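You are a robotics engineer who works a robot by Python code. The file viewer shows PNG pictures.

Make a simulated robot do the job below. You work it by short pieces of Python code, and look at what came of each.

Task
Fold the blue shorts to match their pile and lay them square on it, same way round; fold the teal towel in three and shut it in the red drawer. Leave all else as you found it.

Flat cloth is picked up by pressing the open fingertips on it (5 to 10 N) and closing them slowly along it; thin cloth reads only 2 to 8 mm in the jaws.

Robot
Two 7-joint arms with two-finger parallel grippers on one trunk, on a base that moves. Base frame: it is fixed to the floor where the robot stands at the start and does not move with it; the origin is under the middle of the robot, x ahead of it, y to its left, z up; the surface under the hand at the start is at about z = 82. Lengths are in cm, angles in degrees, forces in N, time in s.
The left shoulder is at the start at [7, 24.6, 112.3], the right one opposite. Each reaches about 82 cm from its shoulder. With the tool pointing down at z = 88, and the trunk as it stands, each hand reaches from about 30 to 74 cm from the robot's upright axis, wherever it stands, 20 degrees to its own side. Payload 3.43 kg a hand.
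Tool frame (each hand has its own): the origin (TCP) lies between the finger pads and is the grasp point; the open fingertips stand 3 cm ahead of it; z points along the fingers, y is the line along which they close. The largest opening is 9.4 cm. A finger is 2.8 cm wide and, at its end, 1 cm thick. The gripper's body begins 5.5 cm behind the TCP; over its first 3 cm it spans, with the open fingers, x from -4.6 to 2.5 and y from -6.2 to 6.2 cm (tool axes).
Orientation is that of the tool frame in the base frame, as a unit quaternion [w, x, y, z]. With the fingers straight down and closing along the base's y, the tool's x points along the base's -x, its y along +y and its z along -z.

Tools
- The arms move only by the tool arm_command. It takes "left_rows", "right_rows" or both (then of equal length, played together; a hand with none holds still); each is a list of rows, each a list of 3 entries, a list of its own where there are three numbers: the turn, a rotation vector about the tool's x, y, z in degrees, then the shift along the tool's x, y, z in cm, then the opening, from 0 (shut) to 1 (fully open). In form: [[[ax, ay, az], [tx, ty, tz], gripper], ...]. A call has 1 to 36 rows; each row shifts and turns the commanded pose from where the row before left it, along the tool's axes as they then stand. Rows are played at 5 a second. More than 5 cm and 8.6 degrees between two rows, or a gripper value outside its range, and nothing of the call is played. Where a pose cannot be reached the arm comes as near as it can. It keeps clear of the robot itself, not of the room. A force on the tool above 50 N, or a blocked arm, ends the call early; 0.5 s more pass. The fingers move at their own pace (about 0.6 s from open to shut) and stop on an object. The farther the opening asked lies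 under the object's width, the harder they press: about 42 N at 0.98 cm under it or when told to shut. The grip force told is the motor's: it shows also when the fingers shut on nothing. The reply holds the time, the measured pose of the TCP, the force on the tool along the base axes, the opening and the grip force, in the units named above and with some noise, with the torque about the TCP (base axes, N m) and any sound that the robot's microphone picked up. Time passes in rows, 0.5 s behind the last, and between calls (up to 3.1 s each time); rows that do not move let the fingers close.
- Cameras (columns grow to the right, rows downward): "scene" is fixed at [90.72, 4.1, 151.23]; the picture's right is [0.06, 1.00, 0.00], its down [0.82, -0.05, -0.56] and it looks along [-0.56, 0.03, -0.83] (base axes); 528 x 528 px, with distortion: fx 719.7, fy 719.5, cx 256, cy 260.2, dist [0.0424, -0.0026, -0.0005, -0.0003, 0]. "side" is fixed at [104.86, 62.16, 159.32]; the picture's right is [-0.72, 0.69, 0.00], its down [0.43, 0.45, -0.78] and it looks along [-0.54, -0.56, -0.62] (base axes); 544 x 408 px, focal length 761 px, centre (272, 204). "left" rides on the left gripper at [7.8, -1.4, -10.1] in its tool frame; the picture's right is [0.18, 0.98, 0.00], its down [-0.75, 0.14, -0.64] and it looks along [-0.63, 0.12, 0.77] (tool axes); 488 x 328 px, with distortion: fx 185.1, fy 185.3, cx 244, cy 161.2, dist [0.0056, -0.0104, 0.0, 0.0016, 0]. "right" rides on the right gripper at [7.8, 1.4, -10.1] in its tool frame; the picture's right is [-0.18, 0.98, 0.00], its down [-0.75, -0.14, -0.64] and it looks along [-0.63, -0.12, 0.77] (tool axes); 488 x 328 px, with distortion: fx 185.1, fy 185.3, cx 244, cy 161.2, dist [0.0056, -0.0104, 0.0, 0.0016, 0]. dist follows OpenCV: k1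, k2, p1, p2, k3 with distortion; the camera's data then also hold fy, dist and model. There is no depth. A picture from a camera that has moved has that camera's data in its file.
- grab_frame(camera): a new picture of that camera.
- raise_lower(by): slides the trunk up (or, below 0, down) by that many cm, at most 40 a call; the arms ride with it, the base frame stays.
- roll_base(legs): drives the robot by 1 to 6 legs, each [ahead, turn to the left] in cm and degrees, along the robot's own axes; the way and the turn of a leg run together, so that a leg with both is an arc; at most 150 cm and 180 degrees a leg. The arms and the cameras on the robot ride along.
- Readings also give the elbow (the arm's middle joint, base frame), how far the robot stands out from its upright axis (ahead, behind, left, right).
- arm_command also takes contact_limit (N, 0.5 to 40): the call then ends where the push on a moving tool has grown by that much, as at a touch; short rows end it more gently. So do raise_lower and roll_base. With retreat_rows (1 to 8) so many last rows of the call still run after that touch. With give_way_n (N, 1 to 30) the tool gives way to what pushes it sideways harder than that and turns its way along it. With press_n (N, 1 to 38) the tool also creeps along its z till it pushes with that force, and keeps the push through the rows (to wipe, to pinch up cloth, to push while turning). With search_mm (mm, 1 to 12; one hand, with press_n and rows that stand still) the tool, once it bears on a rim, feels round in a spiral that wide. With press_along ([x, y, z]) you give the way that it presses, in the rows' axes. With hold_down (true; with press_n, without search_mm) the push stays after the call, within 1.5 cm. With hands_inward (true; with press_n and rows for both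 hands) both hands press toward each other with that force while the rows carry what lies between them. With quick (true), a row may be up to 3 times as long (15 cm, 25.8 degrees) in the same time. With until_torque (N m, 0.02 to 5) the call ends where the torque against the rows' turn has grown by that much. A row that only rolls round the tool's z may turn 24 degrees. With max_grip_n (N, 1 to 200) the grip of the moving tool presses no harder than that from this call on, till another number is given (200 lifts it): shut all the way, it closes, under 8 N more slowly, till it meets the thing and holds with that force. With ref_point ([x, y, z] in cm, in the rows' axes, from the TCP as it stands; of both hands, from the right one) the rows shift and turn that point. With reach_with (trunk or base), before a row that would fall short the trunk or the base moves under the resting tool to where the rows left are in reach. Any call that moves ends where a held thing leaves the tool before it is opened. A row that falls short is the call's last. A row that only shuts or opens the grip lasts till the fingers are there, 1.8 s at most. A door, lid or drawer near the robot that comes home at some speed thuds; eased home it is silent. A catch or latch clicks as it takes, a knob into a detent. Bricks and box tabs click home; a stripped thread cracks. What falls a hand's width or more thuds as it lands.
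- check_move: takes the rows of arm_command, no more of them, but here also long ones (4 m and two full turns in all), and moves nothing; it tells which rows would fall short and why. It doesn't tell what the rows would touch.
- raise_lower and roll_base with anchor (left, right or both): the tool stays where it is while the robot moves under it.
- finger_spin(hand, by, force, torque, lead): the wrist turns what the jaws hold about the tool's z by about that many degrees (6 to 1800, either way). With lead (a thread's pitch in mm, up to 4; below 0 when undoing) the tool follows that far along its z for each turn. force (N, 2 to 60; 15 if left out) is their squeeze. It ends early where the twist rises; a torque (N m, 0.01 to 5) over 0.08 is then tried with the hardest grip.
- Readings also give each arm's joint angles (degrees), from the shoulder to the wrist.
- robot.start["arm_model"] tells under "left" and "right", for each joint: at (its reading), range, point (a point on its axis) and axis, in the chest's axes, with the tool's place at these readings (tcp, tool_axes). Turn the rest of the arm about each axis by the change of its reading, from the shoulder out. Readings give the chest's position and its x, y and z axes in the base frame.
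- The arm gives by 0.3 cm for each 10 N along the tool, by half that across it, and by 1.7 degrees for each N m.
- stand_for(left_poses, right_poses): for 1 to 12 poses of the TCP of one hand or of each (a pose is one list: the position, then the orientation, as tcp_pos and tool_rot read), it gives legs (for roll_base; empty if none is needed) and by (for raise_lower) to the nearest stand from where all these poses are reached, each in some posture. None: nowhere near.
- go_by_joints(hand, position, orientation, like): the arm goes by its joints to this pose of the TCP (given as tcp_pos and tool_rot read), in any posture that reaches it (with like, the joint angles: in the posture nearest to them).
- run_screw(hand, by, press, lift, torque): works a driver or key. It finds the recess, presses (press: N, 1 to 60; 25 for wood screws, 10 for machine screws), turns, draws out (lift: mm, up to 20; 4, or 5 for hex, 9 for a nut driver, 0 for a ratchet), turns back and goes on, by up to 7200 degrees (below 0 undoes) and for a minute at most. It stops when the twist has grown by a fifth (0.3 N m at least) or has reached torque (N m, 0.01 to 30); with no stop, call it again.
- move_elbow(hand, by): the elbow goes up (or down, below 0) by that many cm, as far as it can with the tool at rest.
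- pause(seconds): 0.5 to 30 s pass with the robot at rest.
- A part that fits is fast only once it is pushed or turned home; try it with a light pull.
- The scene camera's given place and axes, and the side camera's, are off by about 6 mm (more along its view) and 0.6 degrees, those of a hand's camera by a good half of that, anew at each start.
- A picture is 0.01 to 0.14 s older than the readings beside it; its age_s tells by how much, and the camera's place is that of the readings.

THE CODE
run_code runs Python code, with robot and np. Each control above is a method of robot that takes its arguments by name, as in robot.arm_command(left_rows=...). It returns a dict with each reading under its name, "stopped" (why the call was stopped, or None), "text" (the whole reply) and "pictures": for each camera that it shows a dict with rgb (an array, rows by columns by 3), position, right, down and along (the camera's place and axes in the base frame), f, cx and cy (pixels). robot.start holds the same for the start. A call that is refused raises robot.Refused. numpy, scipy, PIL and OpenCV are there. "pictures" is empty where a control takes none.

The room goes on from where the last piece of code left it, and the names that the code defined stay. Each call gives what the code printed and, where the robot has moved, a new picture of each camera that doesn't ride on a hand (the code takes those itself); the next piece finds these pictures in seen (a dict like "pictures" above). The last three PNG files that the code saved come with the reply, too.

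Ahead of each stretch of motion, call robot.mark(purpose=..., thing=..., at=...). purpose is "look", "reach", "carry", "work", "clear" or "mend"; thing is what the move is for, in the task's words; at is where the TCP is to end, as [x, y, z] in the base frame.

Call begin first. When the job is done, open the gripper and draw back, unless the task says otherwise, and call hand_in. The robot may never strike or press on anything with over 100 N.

Request:
begin()

```text
The code runs in /workdir/runs/start0.
time_s: 0.0
left_tcp_pos: [46.77, 21.2, 106.96]
left_tool_rot: [0.0, -0.001, 1.0, 0.0]
left_ft_force: [0.0, 0.0, 0.0]
left_torque: [0.0, 0.0, 0.0]
left_grip_width: 9.39
left_grip_force: 0.1
left_joint angles: [151.9, 37.9, 37.1, 106.7, -21.1, -90.1, 67.4]
left_elbow: [20.4, 41.0, 132.3]
right_tcp_pos: [34.22, -10.68, 98.13]
right_tool_rot: [0.0, 0.0, 1.0, 0.0]
right_ft_force: [0.0, 0.0, 0.0]
right_torque: [0.0, 0.0, 0.0]
right_grip_width: 9.39
right_grip_force: 0.1
right_joint angles: [152.3, 27.2, 42.7, 132.3, -31.4, -63.9, 84.9]
right_elbow: [21.3, -36.1, 134.9]
trunk travel left (down, up): [-70.3, 13.7]
robot x, y, heading: [0.13, 0.14, 0.2]
stands out: [52.0, 27.0, 49.0, 44.0]
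chest position: [0.02, 0.0, 112.34]
chest axes: [[1.0, 0.0, -0.0002], [0.0, 1.0, 0.0], [0.0002, 0.0, 1.0]]
at 0 s; pictures: scene, side
```

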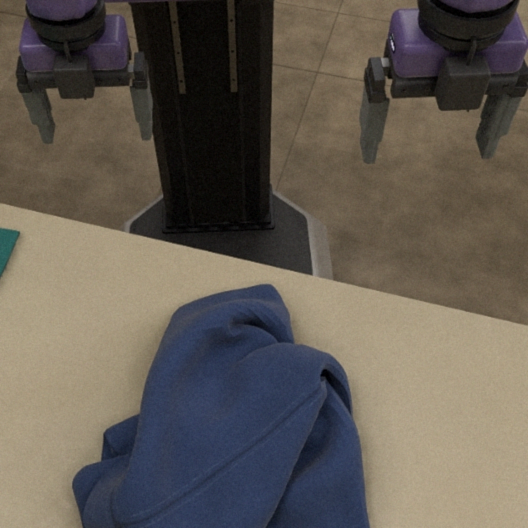

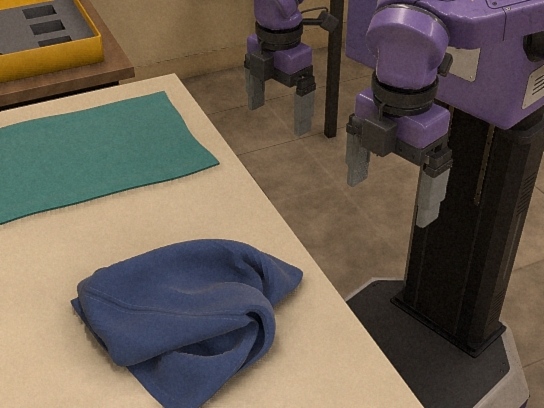

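```python
import numpy as np, cv2
from PIL import Image
print(robot.start.keys())
print(robot.start['text'])
def save(p,name,s=2):
    im=Image.fromarray(p['rgb']); im=im.resize((im.width*s,im.height*s),Image.LANCZOS); im.save(name)
P={}
for c in ['left','right','scene','side']:
    r=robot.grab_frame(camera=c)
    P[c]=r['pictures'][c]
    print(c,{k:v for k,v in P[c].items() if k!='rgb'})
save(P['left'],'l.png');save(P['right'],'r.png')
print(robot.start['arm_model'])
```

```text
dict_keys(['stopped', 'text', 'time_s', 'left_tcp_pos', 'left_tool_rot', 'left_ft_force', 'left_torque', 'left_grip_width', 'left_grip_force', 'left_joint angles', 'left_elbow', 'right_tcp_pos', 'right_tool_rot', 'right_ft_force', 'right_torque', 'right_grip_width', 'right_grip_force', 'right_joint angles', 'right_elbow', 'trunk travel left (down, up)', 'robot x, y, heading', 'stands out', 'chest position', 'chest axes', 'pictures', 'arm_model'])
time_s: 0.0
left_tcp_pos: [46.77, 21.2, 106.96]
left_tool_rot: [0.0, -0.001, 1.0, 0.0]
left_ft_force: [0.0, 0.0, 0.0]
left_torque: [0.0, 0.0, 0.0]
left_grip_width: 9.39
left_grip_force: 0.1
left_joint angles: [151.9, 37.9, 37.1, 106.7, -21.1, -90.1, 67.4]
left_elbow: [20.4, 41.0, 132.3]
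right_tcp_pos: [34.22, -10.68, 98.13]
right_tool_rot: [0.0, 0.0, 1.0, 0.0]
right_ft_force: [0.0, 0.0, 0.0]
right_torque: [0.0, 0.0, 0.0]
right_grip_width: 9.39
right_grip_force: 0.1
right_joint angles: [152.3, 27.2, 42.7, 132.3, -31.4, -63.9, 84.9]
right_elbow: [21.3, -36.1, 134.9]
trunk travel left (down, up): [-70.3, 13.7]
robot x, y, heading: [0.13, 0.14, 0.2]
stands out: [52.0, 27.0, 49.0, 44.0]
chest position: [0.02, 0.0, 112.34]
chest axes: [[1.0, 0.0, -0.0002], [0.0, 1.0, 0.0], [0.0002, 0.0, 1.0]]
left {'position': array([ 39.03,  19.74, 117.03]), 'right': array([-0.1873,  0.9823, -0.0011]), 'down': array([0.753 , 0.1443, 0.642 ]), 'along': array([ 0.6309,  0.1194, -0.7667]), 'f': 185.1, 'cx': 244.0, 'cy': 161.2, 'fy': 185.3, 'dist': array([ 0.0056, -0.0104,  0.    ,  0.0016,  0.    ]), 'model': 'radial', 'age_s': 0.052}
right {'position': array([ 26.52,  -9.09, 108.2 ]), 'right': array([ 1.808e-01,  9.836e-01, -8.000e-04]), 'down': array([ 0.7543, -0.1382,  0.6418]), 'along': array([ 0.6312, -0.1166, -0.7668]), 'f': 185.1, 'cx': 244.0, 'cy': 161.2, 'fy': 185.3, 'dist': array([ 0.0056, -0.0104,  0.    ,  0.0016,  0.    ]), 'model': 'radial', 'age_s': 0.049}
scene {'position': array([ 90.72,   4.1 , 151.23]), 'right': array([0.0602, 0.9982, 0.    ]), 'down': array([ 0.8249, -0.0498, -0.5631]), 'along': array([-0.5621,  0.0339, -0.8264]), 'f': 719.7, 'cx': 256.0, 'cy': 260.2, 'fy': 719.5, 'dist': array([ 0.0424, -0.0026, -0.0005, -0.0003,  0.    ]), 'model': 'radial', 'age_s': 0.062}
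side {'position': array([104.86,  62.16, 159.32]), 'right': array([-0.7196,  0.6943,  0.    ]), 'down': array([ 0.4337,  0.4496, -0.7809]), 'along': array([-0.5422, -0.562 , -0.6247]), 'f': 761.3, 'cx': 272.0, 'cy': 204.0, 'age_s': 0.083}
{'left': {'at': [151.86, 37.91, 37.06, 106.72, -21.12, -90.12, 67.41], 'range': [[-66.0, 170.0], [-23.0, 147.0], [-147.0, 147.0], [2.0, 144.0], [-164.0, 164.0], [-164.0, 164.0], [-172.0, 172.0]], 'point': [[6.98, 17.71, 0.01], [6.98, 24.63, 0.01], [10.21, 29.97, 6.05], [20.36, 41.01, 20.0], [30.02, 35.58, 19.29], [46.72, 21.21, 13.65], [46.73, 21.21, 8.15]], 'axis': [[0.0, -1.0, 0.0], [-0.8819, 0.0, 0.4715], [-0.372, -0.6144, -0.6958], [0.3003, 0.6296, -0.7165], [-0.7341, 0.6322, 0.2478], [-0.7997, -0.3333, 0.4994], [-0.001, 0.0, 1.0]], 'slides': [False, False, False, False, False, False, False], 'tcp': [46.74, 21.21, -5.35], 'tool_axes': [[-1.0, -0.0009, -0.001], [-0.0009, 1.0, 0.0], [0.001, 0.0, -1.0]]}, 'right': {'at': [152.28, 27.21, 42.66, 132.26, -31.44, -63.92, 84.91], 'range': [[-66.0, 170.0], [-23.0, 147.0], [-147.0, 147.0], [2.0, 144.0], [-164.0, 164.0], [-164.0, 164.0], [-172.0, 172.0]], 'point': [[6.98, -17.7, 0.01], [6.98, -24.62, 0.01], [10.57, -28.6, 6.85], [21.31, -36.07, 22.61], [27.13, -27.81, 17.99], [34.19, -10.67, 4.81], [34.19, -10.67, -0.69]], 'axis': [[0.0, -1.0, 0.0], [0.8853, 0.0, -0.465], [0.4136, -0.4572, 0.7874], [-0.4436, 0.6541, 0.6128], [0.3103, 0.7535, -0.5797], [0.8627, -0.0761, -0.5], [0.0003, 0.0002, -1.0]], 'slides': [False, False, False, False, False, False, False], 'tcp': [34.19, -10.67, -14.19], 'tool_axes': [[-1.0, -0.0008, -0.0003], [-0.0008, 1.0, 0.0002], [0.0003, 0.0002, -1.0]]}}
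at 0 s; pictures: l.png, r.png
```

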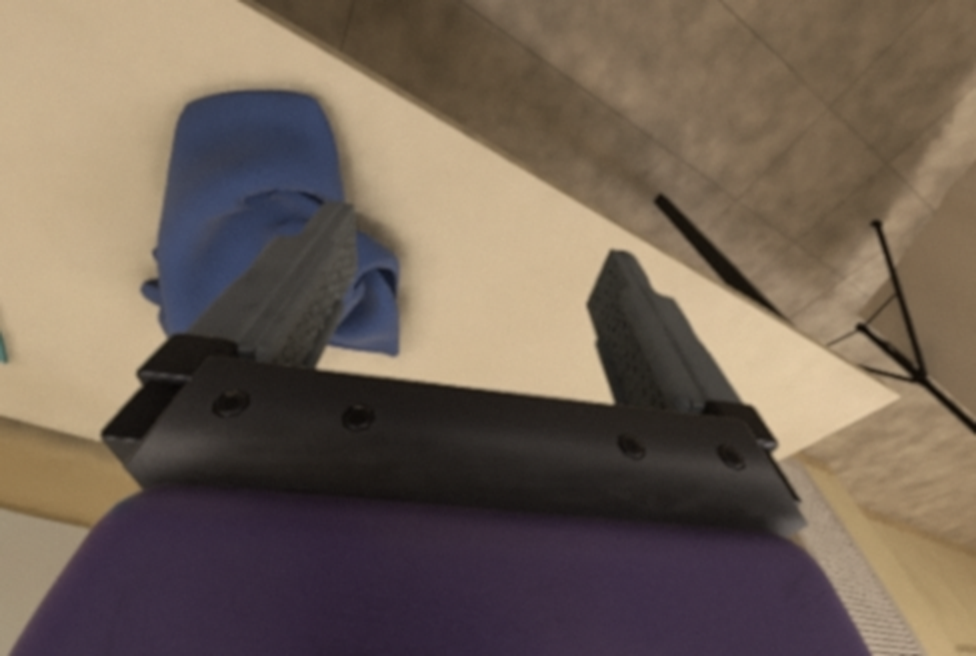

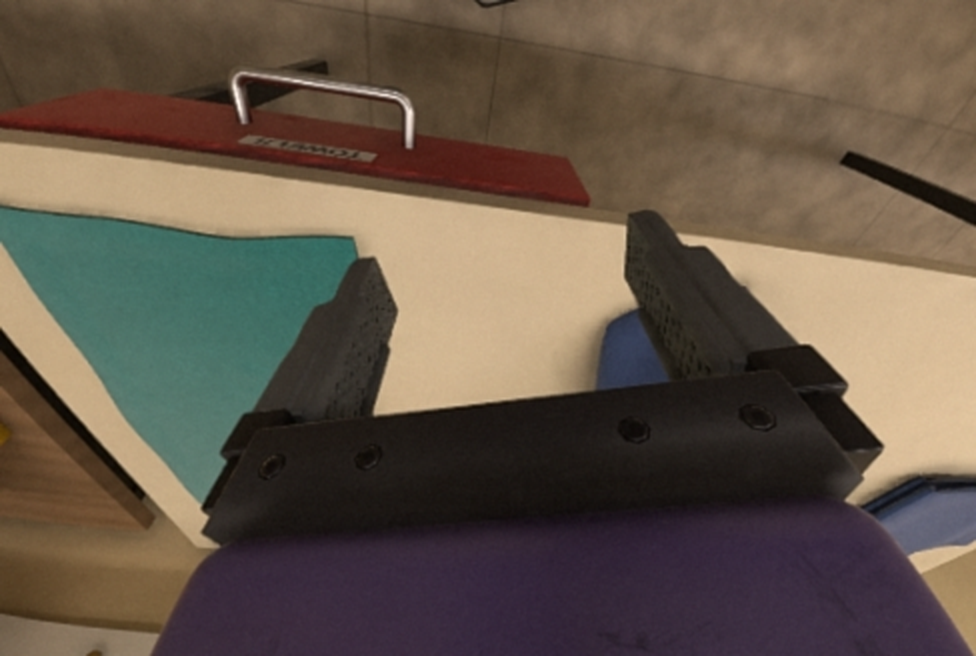

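```python
def proj(p,X):
    X=np.asarray(X,float); d=X-p['position']
    z=d@p['along']; x=d@p['right']/z; y=d@p['down']/z
    if 'dist' in p and p['dist'] is not None:
        k1,k2,p1,p2,k3=p['dist']; r2=x*x+y*y; k=1+k1*r2+k2*r2*r2+k3*r2**3
        xd=x*k+2*p1*x*y+p2*(r2+2*x*x); yd=y*k+p1*(r2+2*y*y)+2*p2*x*y
        bad=(r2>3.2)|(z<=0)
    else: xd,yd=x,y; bad=z<=0
    u=p['f']*xd+p['cx']; v=p.get('fy',p['f'])*yd+p['cy']
    u=np.where(bad,-1e4,u); v=np.where(bad,-1e4,v)
    return np.stack([u,v],-1)
def ray(p,u,v):
    K=np.array([[p['f'],0,p['cx']],[0,p.get('fy',p['f']),p['cy']],[0,0,1.]])
    D=np.array(p['dist'],float) if 'dist' in p else np.zeros(5)
    x,y=cv2.undistortPointsIter(np.array([[[u,v]]],float),K,D,None,None,(3,100,1e-9))[0,0]
    d=p['along']+x*p['right']+y*p['down']; return d/np.linalg.norm(d)
def hit(p,u,v,z=82.):
    d=ray(p,u,v); return p['position']+d*(z-p['position'][2])/d[2]
def tri(*obs):
    A=np.zeros((3,3));b=np.zeros(3)
    for p,u,v in obs:
        d=ray(p,u,v);M=np.eye(3)-np.outer(d,d);A+=M;b+=M@p['position']
    X=np.linalg.solve(A,b)
    return X,[float(np.linalg.norm(np.cross(X-p['position'],ray(p,u,v)))) for p,u,v in obs]
def top(p,xr=(20,130),yr=(-80,80),z=82.,s=6,grid=10,name=None):
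    # up = +x, left = +y
    xs=xr[1]-np.arange(int((xr[1]-xr[0])*s))/s; ys=yr[1]-np.arange(int((yr[1]-yr[0])*s))/s
    X,Y=np.meshgrid(xs,ys,indexing='ij')
    uv=proj(p,np.stack([X,Y,np.full_like(X,z)],-1)).astype(np.float32)
    im=cv2.remap(p['rgb'],uv[...,0],uv[...,1],cv2.INTER_CUBIC)
    if grid:
        ov=im.copy()
        for x in np.arange(np.ceil(xr[0]/grid)*grid,xr[1]+.1,grid):
            r=int((xr[1]-x)*s); cv2.line(ov,(0,r),(im.shape[1],r),(255,255,255),1)
        for y in np.arange(np.ceil(yr[0]/grid)*grid,yr[1]+.1,grid):
            c=int((yr[1]-y)*s); cv2.line(ov,(c,0),(c,im.shape[0]),(255,255,255),1)
        im=cv2.addWeighted(im,.75,ov,.25,0)
        for x in np.arange(np.ceil(xr[0]/grid)*grid,xr[1]+.1,grid):
            cv2.putText(im,'%d'%x,(2,int((xr[1]-x)*s)-2),0,.4,(255,255,0),1)
        for y in np.arange(np.ceil(yr[0]/grid)*grid,yr[1]+.1,grid):
            cv2.putText(im,'%d'%y,(int((yr[1]-y)*s)+2,12),0,.4,(255,255,0),1)
    if name: Image.fromarray(im).save(name)
    return im
a=top(P['side']);b=top(P['scene'])
m=(b.sum(2)>200)[...,None]
Image.fromarray(np.vstack([a,b])).save('a.png')
Image.fromarray(np.vstack([top(P['left']),top(P['right'])])).save('b.png')
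save(P['side'],'side.png',3)
```

```text
at 0 s; pictures: a.png, b.png, side.png
```

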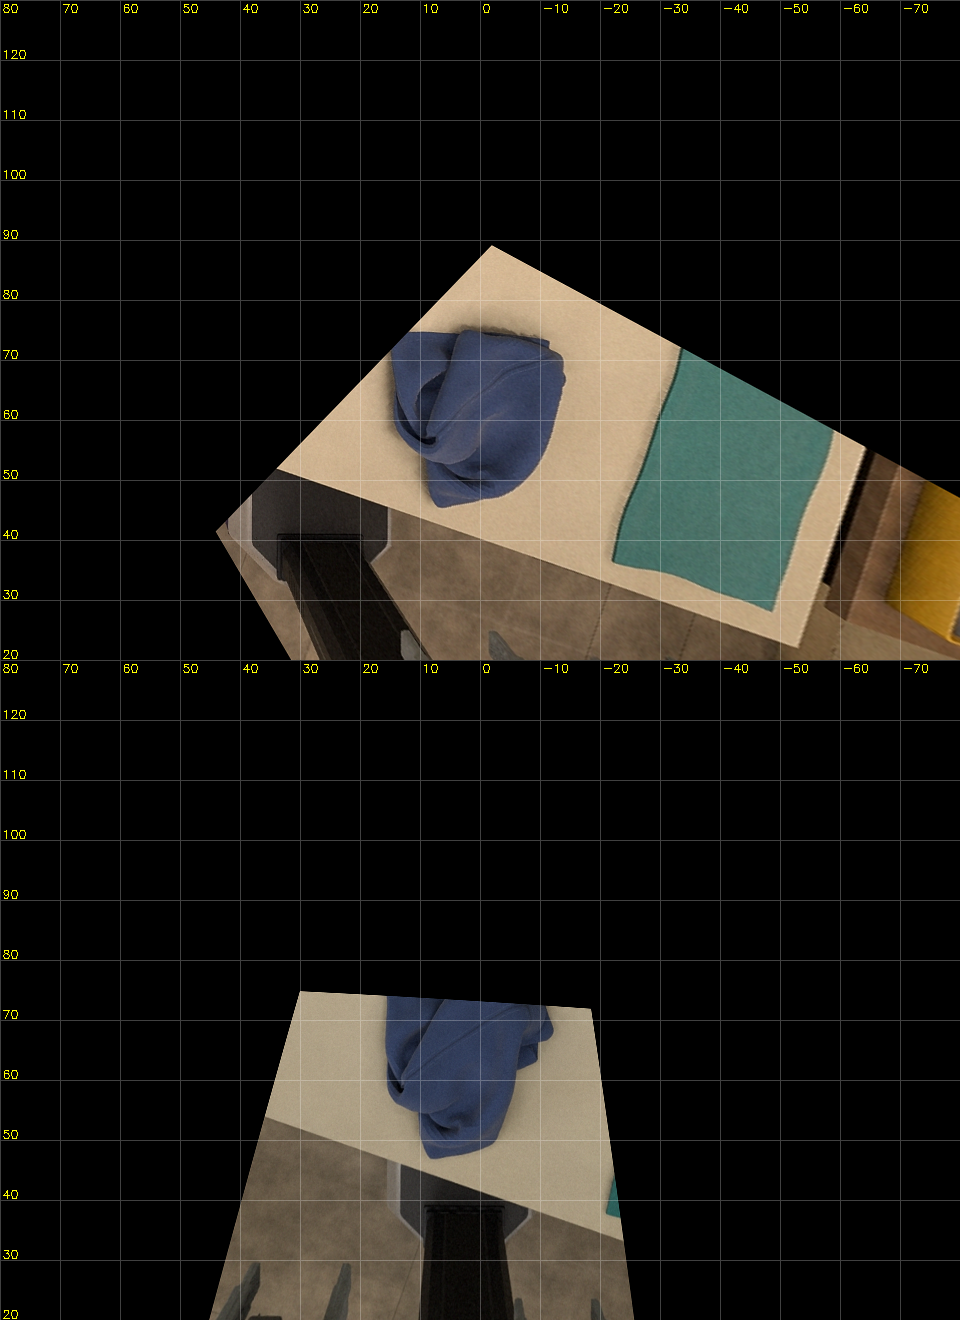

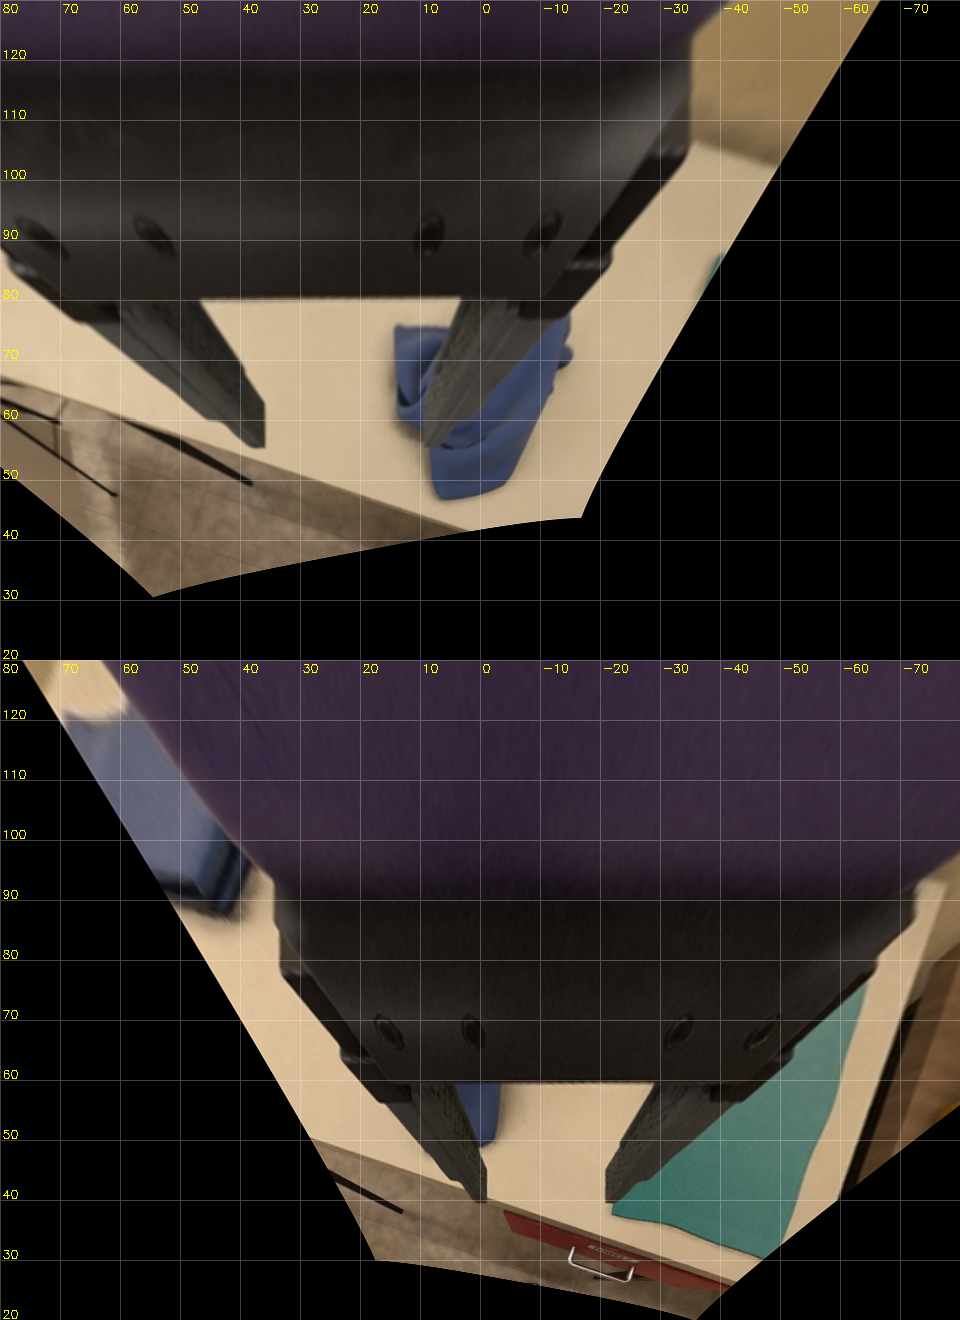

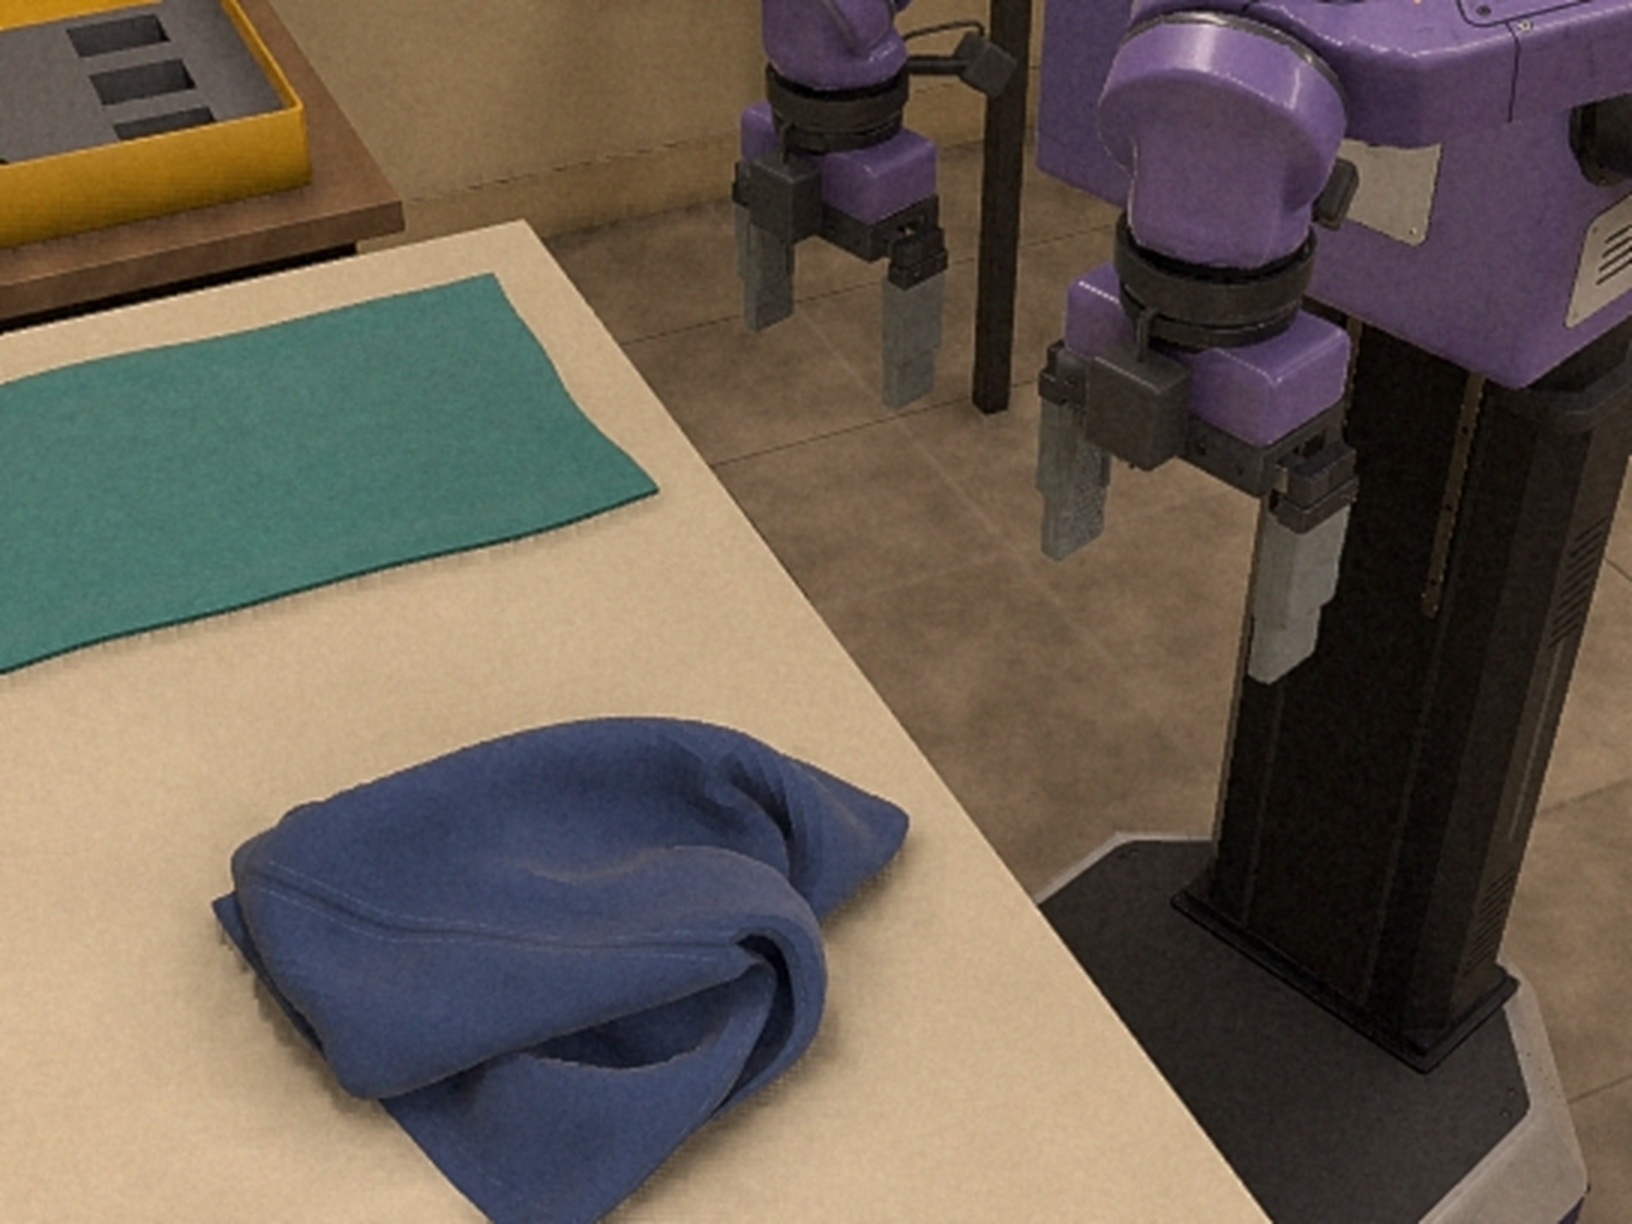

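```python
def grab(c,n=6):
    ps=[robot.grab_frame(camera=c)['pictures'][c] for _ in range(n)]
    p=dict(ps[-1]); p['rgb']=np.clip(np.mean([q['rgb'].astype(float) for q in ps],0)+.5,0,255).astype(np.uint8); return p
def crop(p,box,s,name=None,gain=1.0,gamma=1.0):
    im=p['rgb'][box[1]:box[3],box[0]:box[2]].astype(float)
    im=np.clip((im/255)**gamma*gain*255,0,255).astype(np.uint8)
    im=cv2.resize(im,None,fx=s,fy=s,interpolation=cv2.INTER_CUBIC)
    if name: Image.fromarray(im).save(name)
    return im
P0={c:grab(c,10) for c in ['scene','side','left','right']}
crop(P0['scene'],(60,270,390,528),4,'a.png',gain=2.0)
crop(P0['side'],(55,225,320,408),5,'b.png',gain=1.8)
x=crop(P0['left'],(60,35,210,190),5,gain=1.6); y=crop(P0['right'],(400,200,488,300),7,gain=1.4)
y=np.pad(y,((0,x.shape[0]-y.shape[0]),(0,0),(0,0)))
Image.fromarray(np.hstack([x,y])).save('c.png')
print(hit(P0['left'],330,100,0),hit(P0['right'],422,80,0),hit(P0['right'],163,33,0))
print('table corner',hit(P0['left'],449,198.5),hit(P0['side'],175,73.5),hit(P0['right'],100,273))
print('edge',hit(P0['scene'],0,204),hit(P0['scene'],527,324),hit(P0['side'],424,407),hit(P0['right'],0,70),hit(P0['right'],487,136))
print(tri((P0['scene'],19.5,231),(P0['side'],219,163.5),(P0['right'],177,118.5)))
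```

```text
[74.4238318  82.71910639  0.        ] [7.53311281e+01 8.28217264e+01 1.42108547e-14] [ 29.07436707 -49.57061706   0.        ]
table corner [70.61101064 87.91314323 82.        ] [ 22.18150519 -52.44514301  82.        ] [ 92.51914653 -76.84424469  82.        ]
edge [ 33.45827168 -23.78033774  82.        ] [53.83351395 35.96285685 82.        ] [51.92606493 33.98706992 82.        ] [ 26.39922903 -42.6135405   82.        ] [50.00587568 28.10809712 82.        ]
(array([ 37.51722987, -21.13506339,  82.51646174]), [0.5633284168512104, 0.3812220035312981, 0.31643130940112424])
at 0 s; pictures: a.png, b.png, c.png
```

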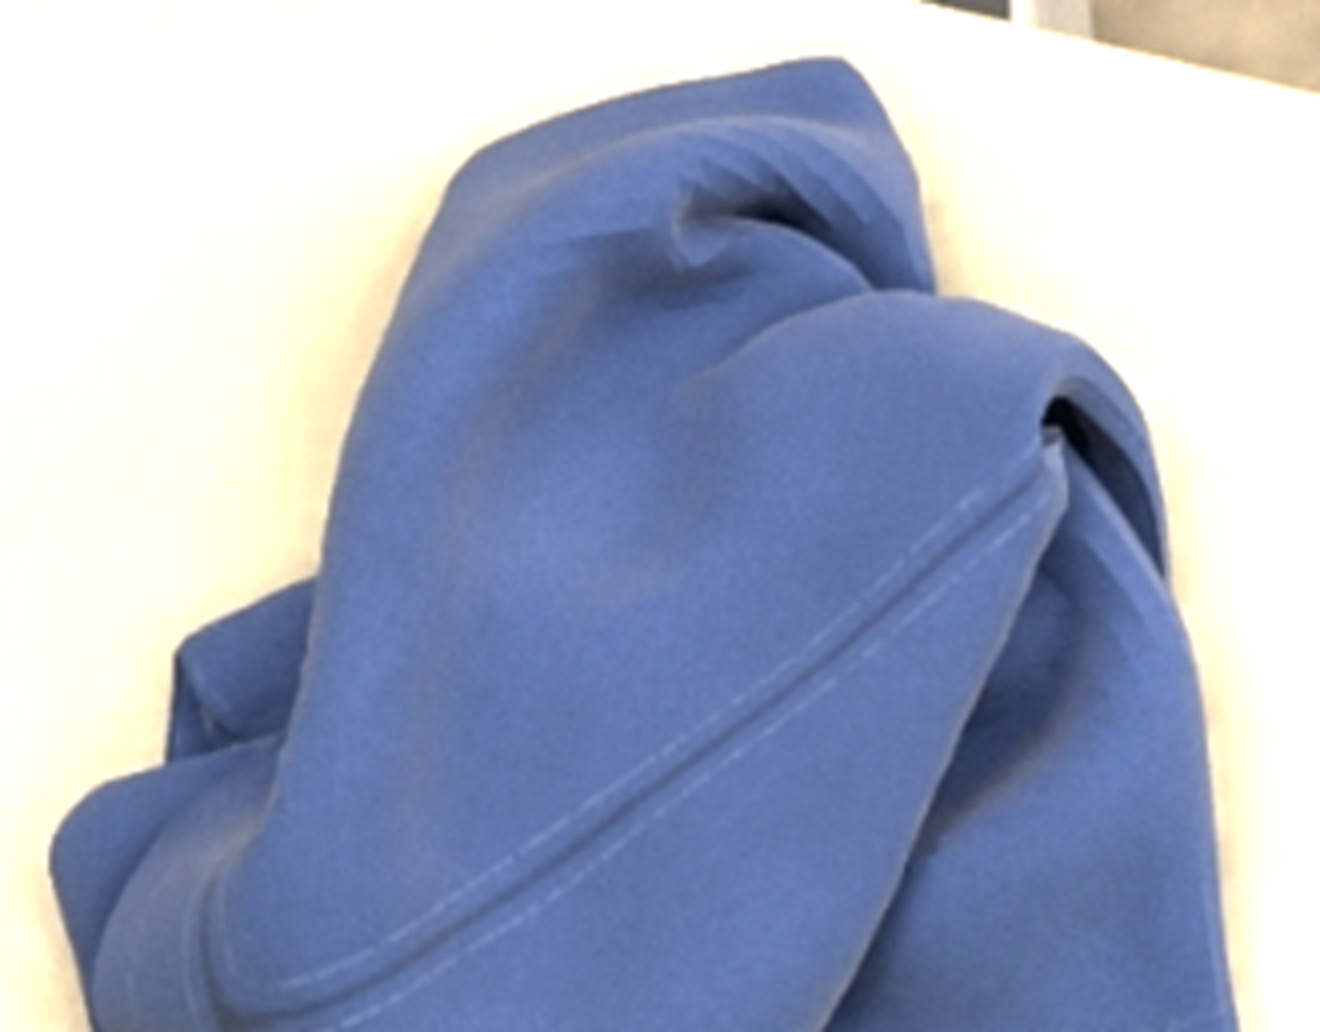

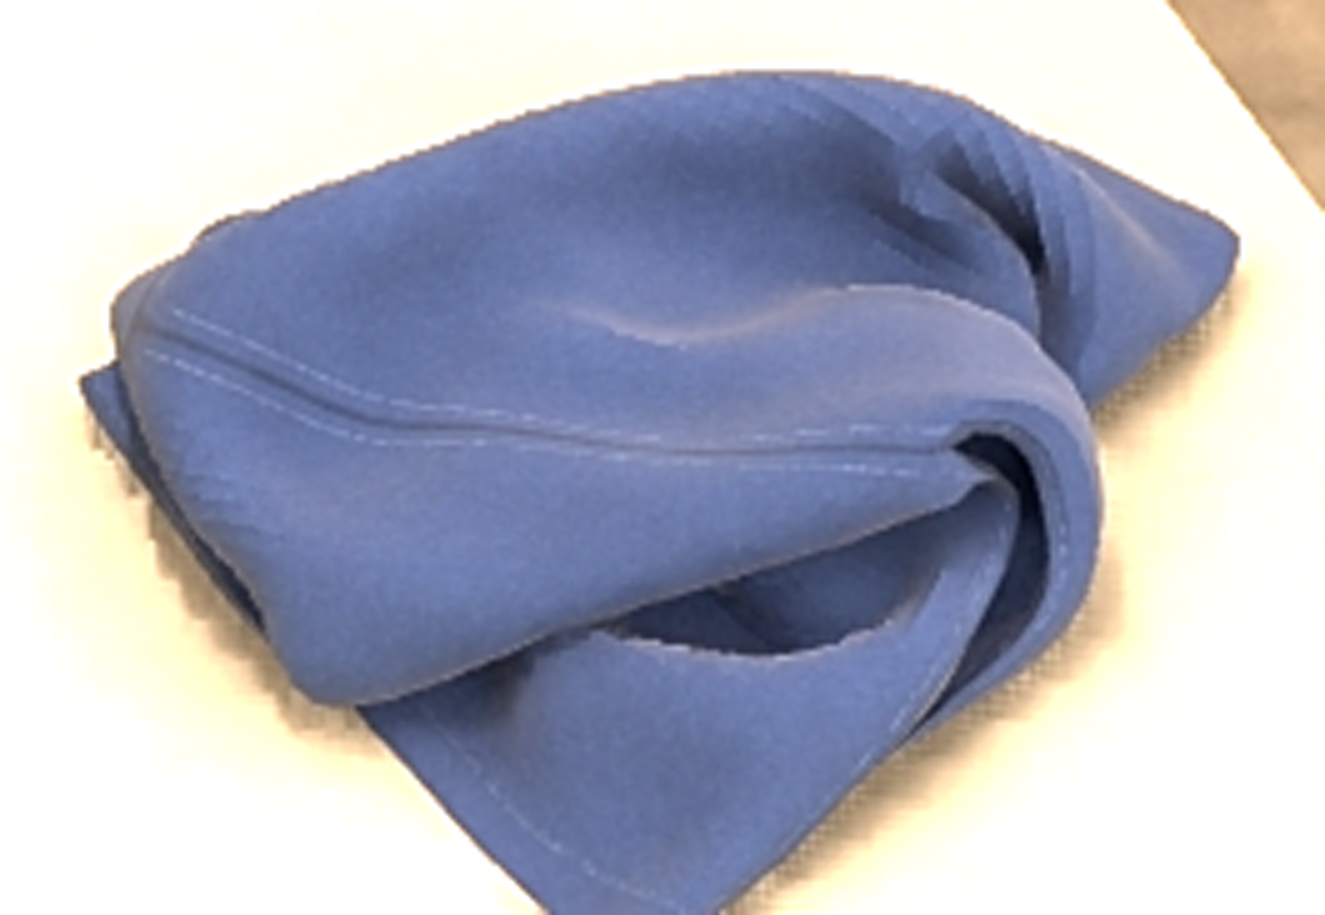

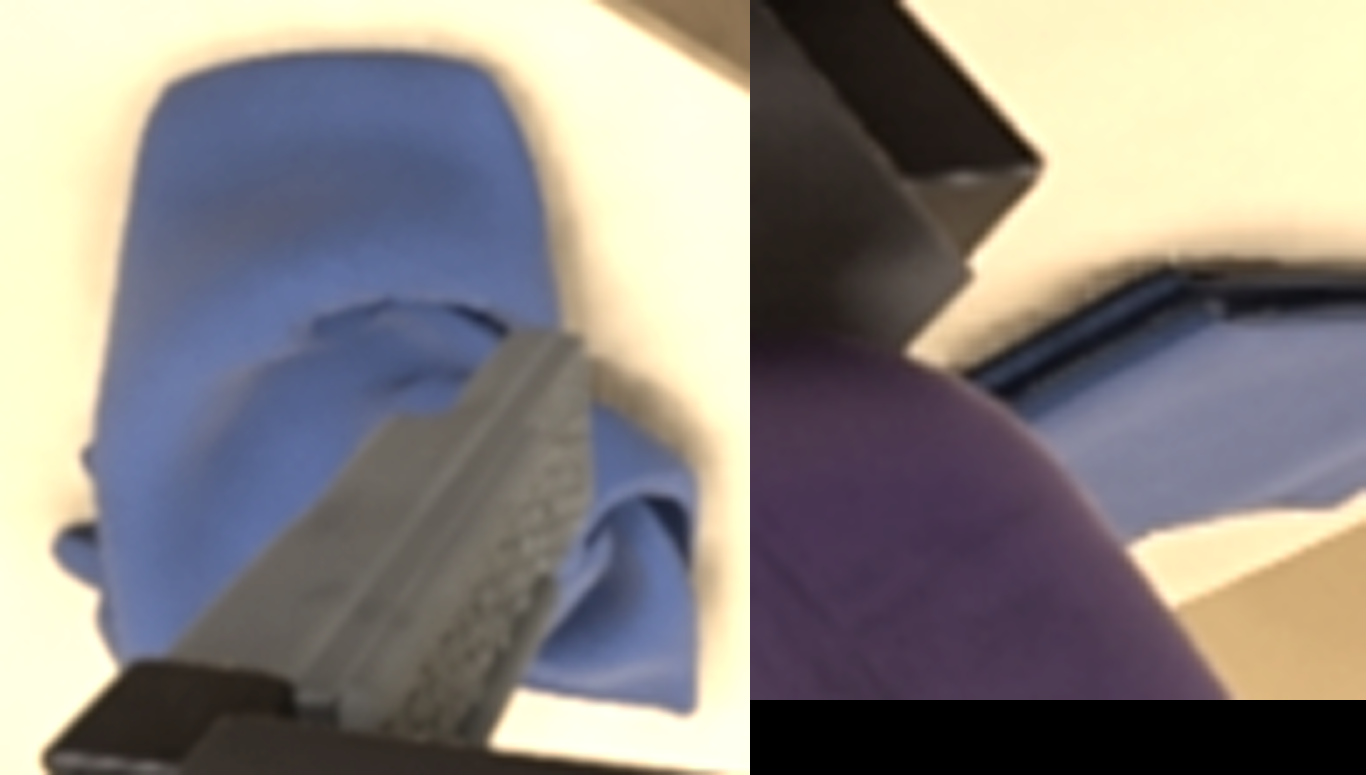

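```python
from scipy.spatial.transform import Rotation as Rot, Slerp
TH=np.radians(-19.04); O=np.array([40.6,0,0]); RT=Rot.from_euler('z',TH).as_matrix()
def B(p): return O+np.asarray(p,float)@RT.T      # table -> base
def T(p): return (np.asarray(p,float)-O)@RT      # base -> table
RD=np.diag([-1.,1,-1])
def ori(yaw=0,pitch=0,roll=0):
    # table frame yaw; pitch>0 tilts fingers forward (away from camera side); roll>0 tilts fingers to the left
    return RT@Rot.from_euler('z',yaw,degrees=True).as_matrix()@Rot.from_euler('y',-pitch,degrees=True).as_matrix()@Rot.from_euler('x',roll,degrees=True).as_matrix()@RD
def q2R(q): return Rot.from_quat([q[1],q[2],q[3],q[0]]).as_matrix()
def R2q(R): q=Rot.from_matrix(R).as_quat(); return [q[3],q[0],q[1],q[2]]
S={'r':robot.start}; G={'left':1.0,'right':1.0}
def upd(r,show=True):
    S['r']=r
    if show: rep(r)
    return r
def rep(r=None):
    r=r or S['r']
    print('t',r['time_s'],'stopped:',r['stopped'])
    for h in ['left','right']:
        if h+'_tcp_pos' not in r: continue
        R=RT.T@q2R(r[h+'_tool_rot'])
        print(' ',h,'T',T(r[h+'_tcp_pos']).round(2),'z',R[:,2].round(2),'y',R[:,1].round(2),'F',(np.array(r[h+'_ft_force'])@RT).round(1),'w',r[h+'_grip_width'],'gf',r[h+'_grip_force'],'q',r[h+'_joint angles'],'elb',T(r[h+'_elbow']).round(0))
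    b=r['robot x, y, heading']; print('  base',T([b[0],b[1],0])[:2].round(1),round(b[2]+19.04,1),'chest z',r['chest position'][2])
    for l in r['text'].split('\n'):
        if not any(l.startswith(k) for k in ['time_s','left_','right_','trunk travel','robot x','stands','chest']): print('  >',l)
def pose(h): r=S['r']; return np.array(r[h+'_tcp_pos'],float),q2R(r[h+'_tool_rot'])
def Tp(p):
    q=dict(p); q['position']=T(p['position'])
    for k in ['right','down','along']: q[k]=np.array(p[k])@RT
    return q
def tg(c,n=6): return Tp(grab(c,n))
print('pole',T(hit(P0['side'],330,135,0)),'tripod',T(hit(P0['left'],438,112,0)),T(hit(P0['left'],430,163,0)))
print('column foot',tri((P0['scene'],163,230),(P0['side'],391,302)),tri((P0['scene'],273,228),(P0['side'],475,356)))
b0=T([0.13,0.14,0]); print(b0)
goal=np.array([-25,15.]); d=goal-b0[:2]; a=np.degrees(np.arctan2(d[1],d[0])); print(d,a)
legs=[[0,a-19.24],[float(np.linalg.norm(d)),0],[0,-a]]
robot.mark(purpose='reach',thing='blue shorts',at=B([22,36,107]).tolist())
r=upd(robot.roll_base(legs=legs))
```

```text
pole [ -80.95036205 -129.48149816    0.        ] tripod [-25.70162857 158.76715904   0.        ] [  1.897261  201.6613522   0.       ]
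column foot (array([ -4.20345001, -10.31769363,  26.23155321]), [0.6503810214685515, 0.6503810214685676]) (array([-3.37600501, 13.58333148, 27.01418378]), [1.1737314342090595, 1.1737314342090361])
[-38.30160097 -13.07011336   0.        ]
[13.30160097 28.07011336] 64.64510324103472
t 7.2 stopped: None
  left T [ 21.64  36.22 107.  ] z [ 0.  0. -1.] y [-0.  1.  0.] F [-0.5  0.   0.3] w 9.39 gf 0.1 q [151.9, 37.7, 36.9, 106.6, -20.9, -90.1, 67.2] elb [ -5.  56. 132.]
  right T [ 8.97  4.31 98.09] z [ 0.  0. -1.] y [0. 1. 0.] F [-0.2  0.3 -0.1] w 9.39 gf 0.0 q [152.3, 27.2, 42.5, 132.4, -31.5, -63.8, 84.8] elb [ -4. -21. 135.]
  base [-25.2  14.7] -0.2 chest z 112.34
at 7 s; pictures: scene, side
```

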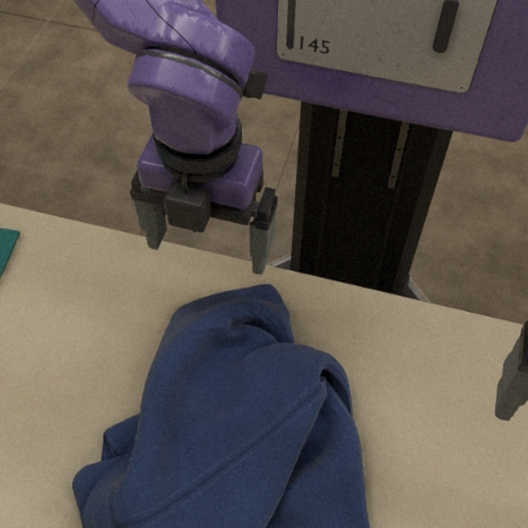

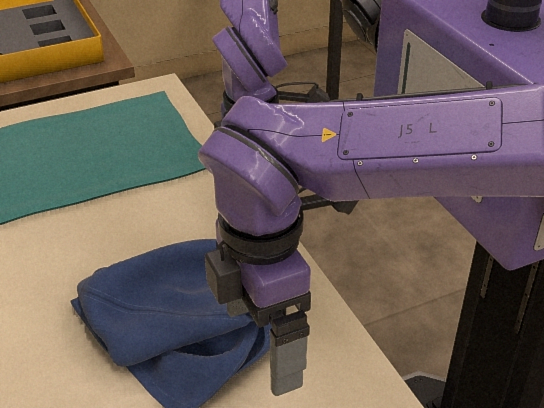

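```python
P1={c:tg(c,8) for c in ['left','right']}
save(P1['left'],'l.png',3);save(P1['right'],'r.png',3)
top(P1['left'],(-10,80),(-20,100),s=9,name='a.png');
```

```text
at 7 s; pictures: l.png, r.png, a.png
```

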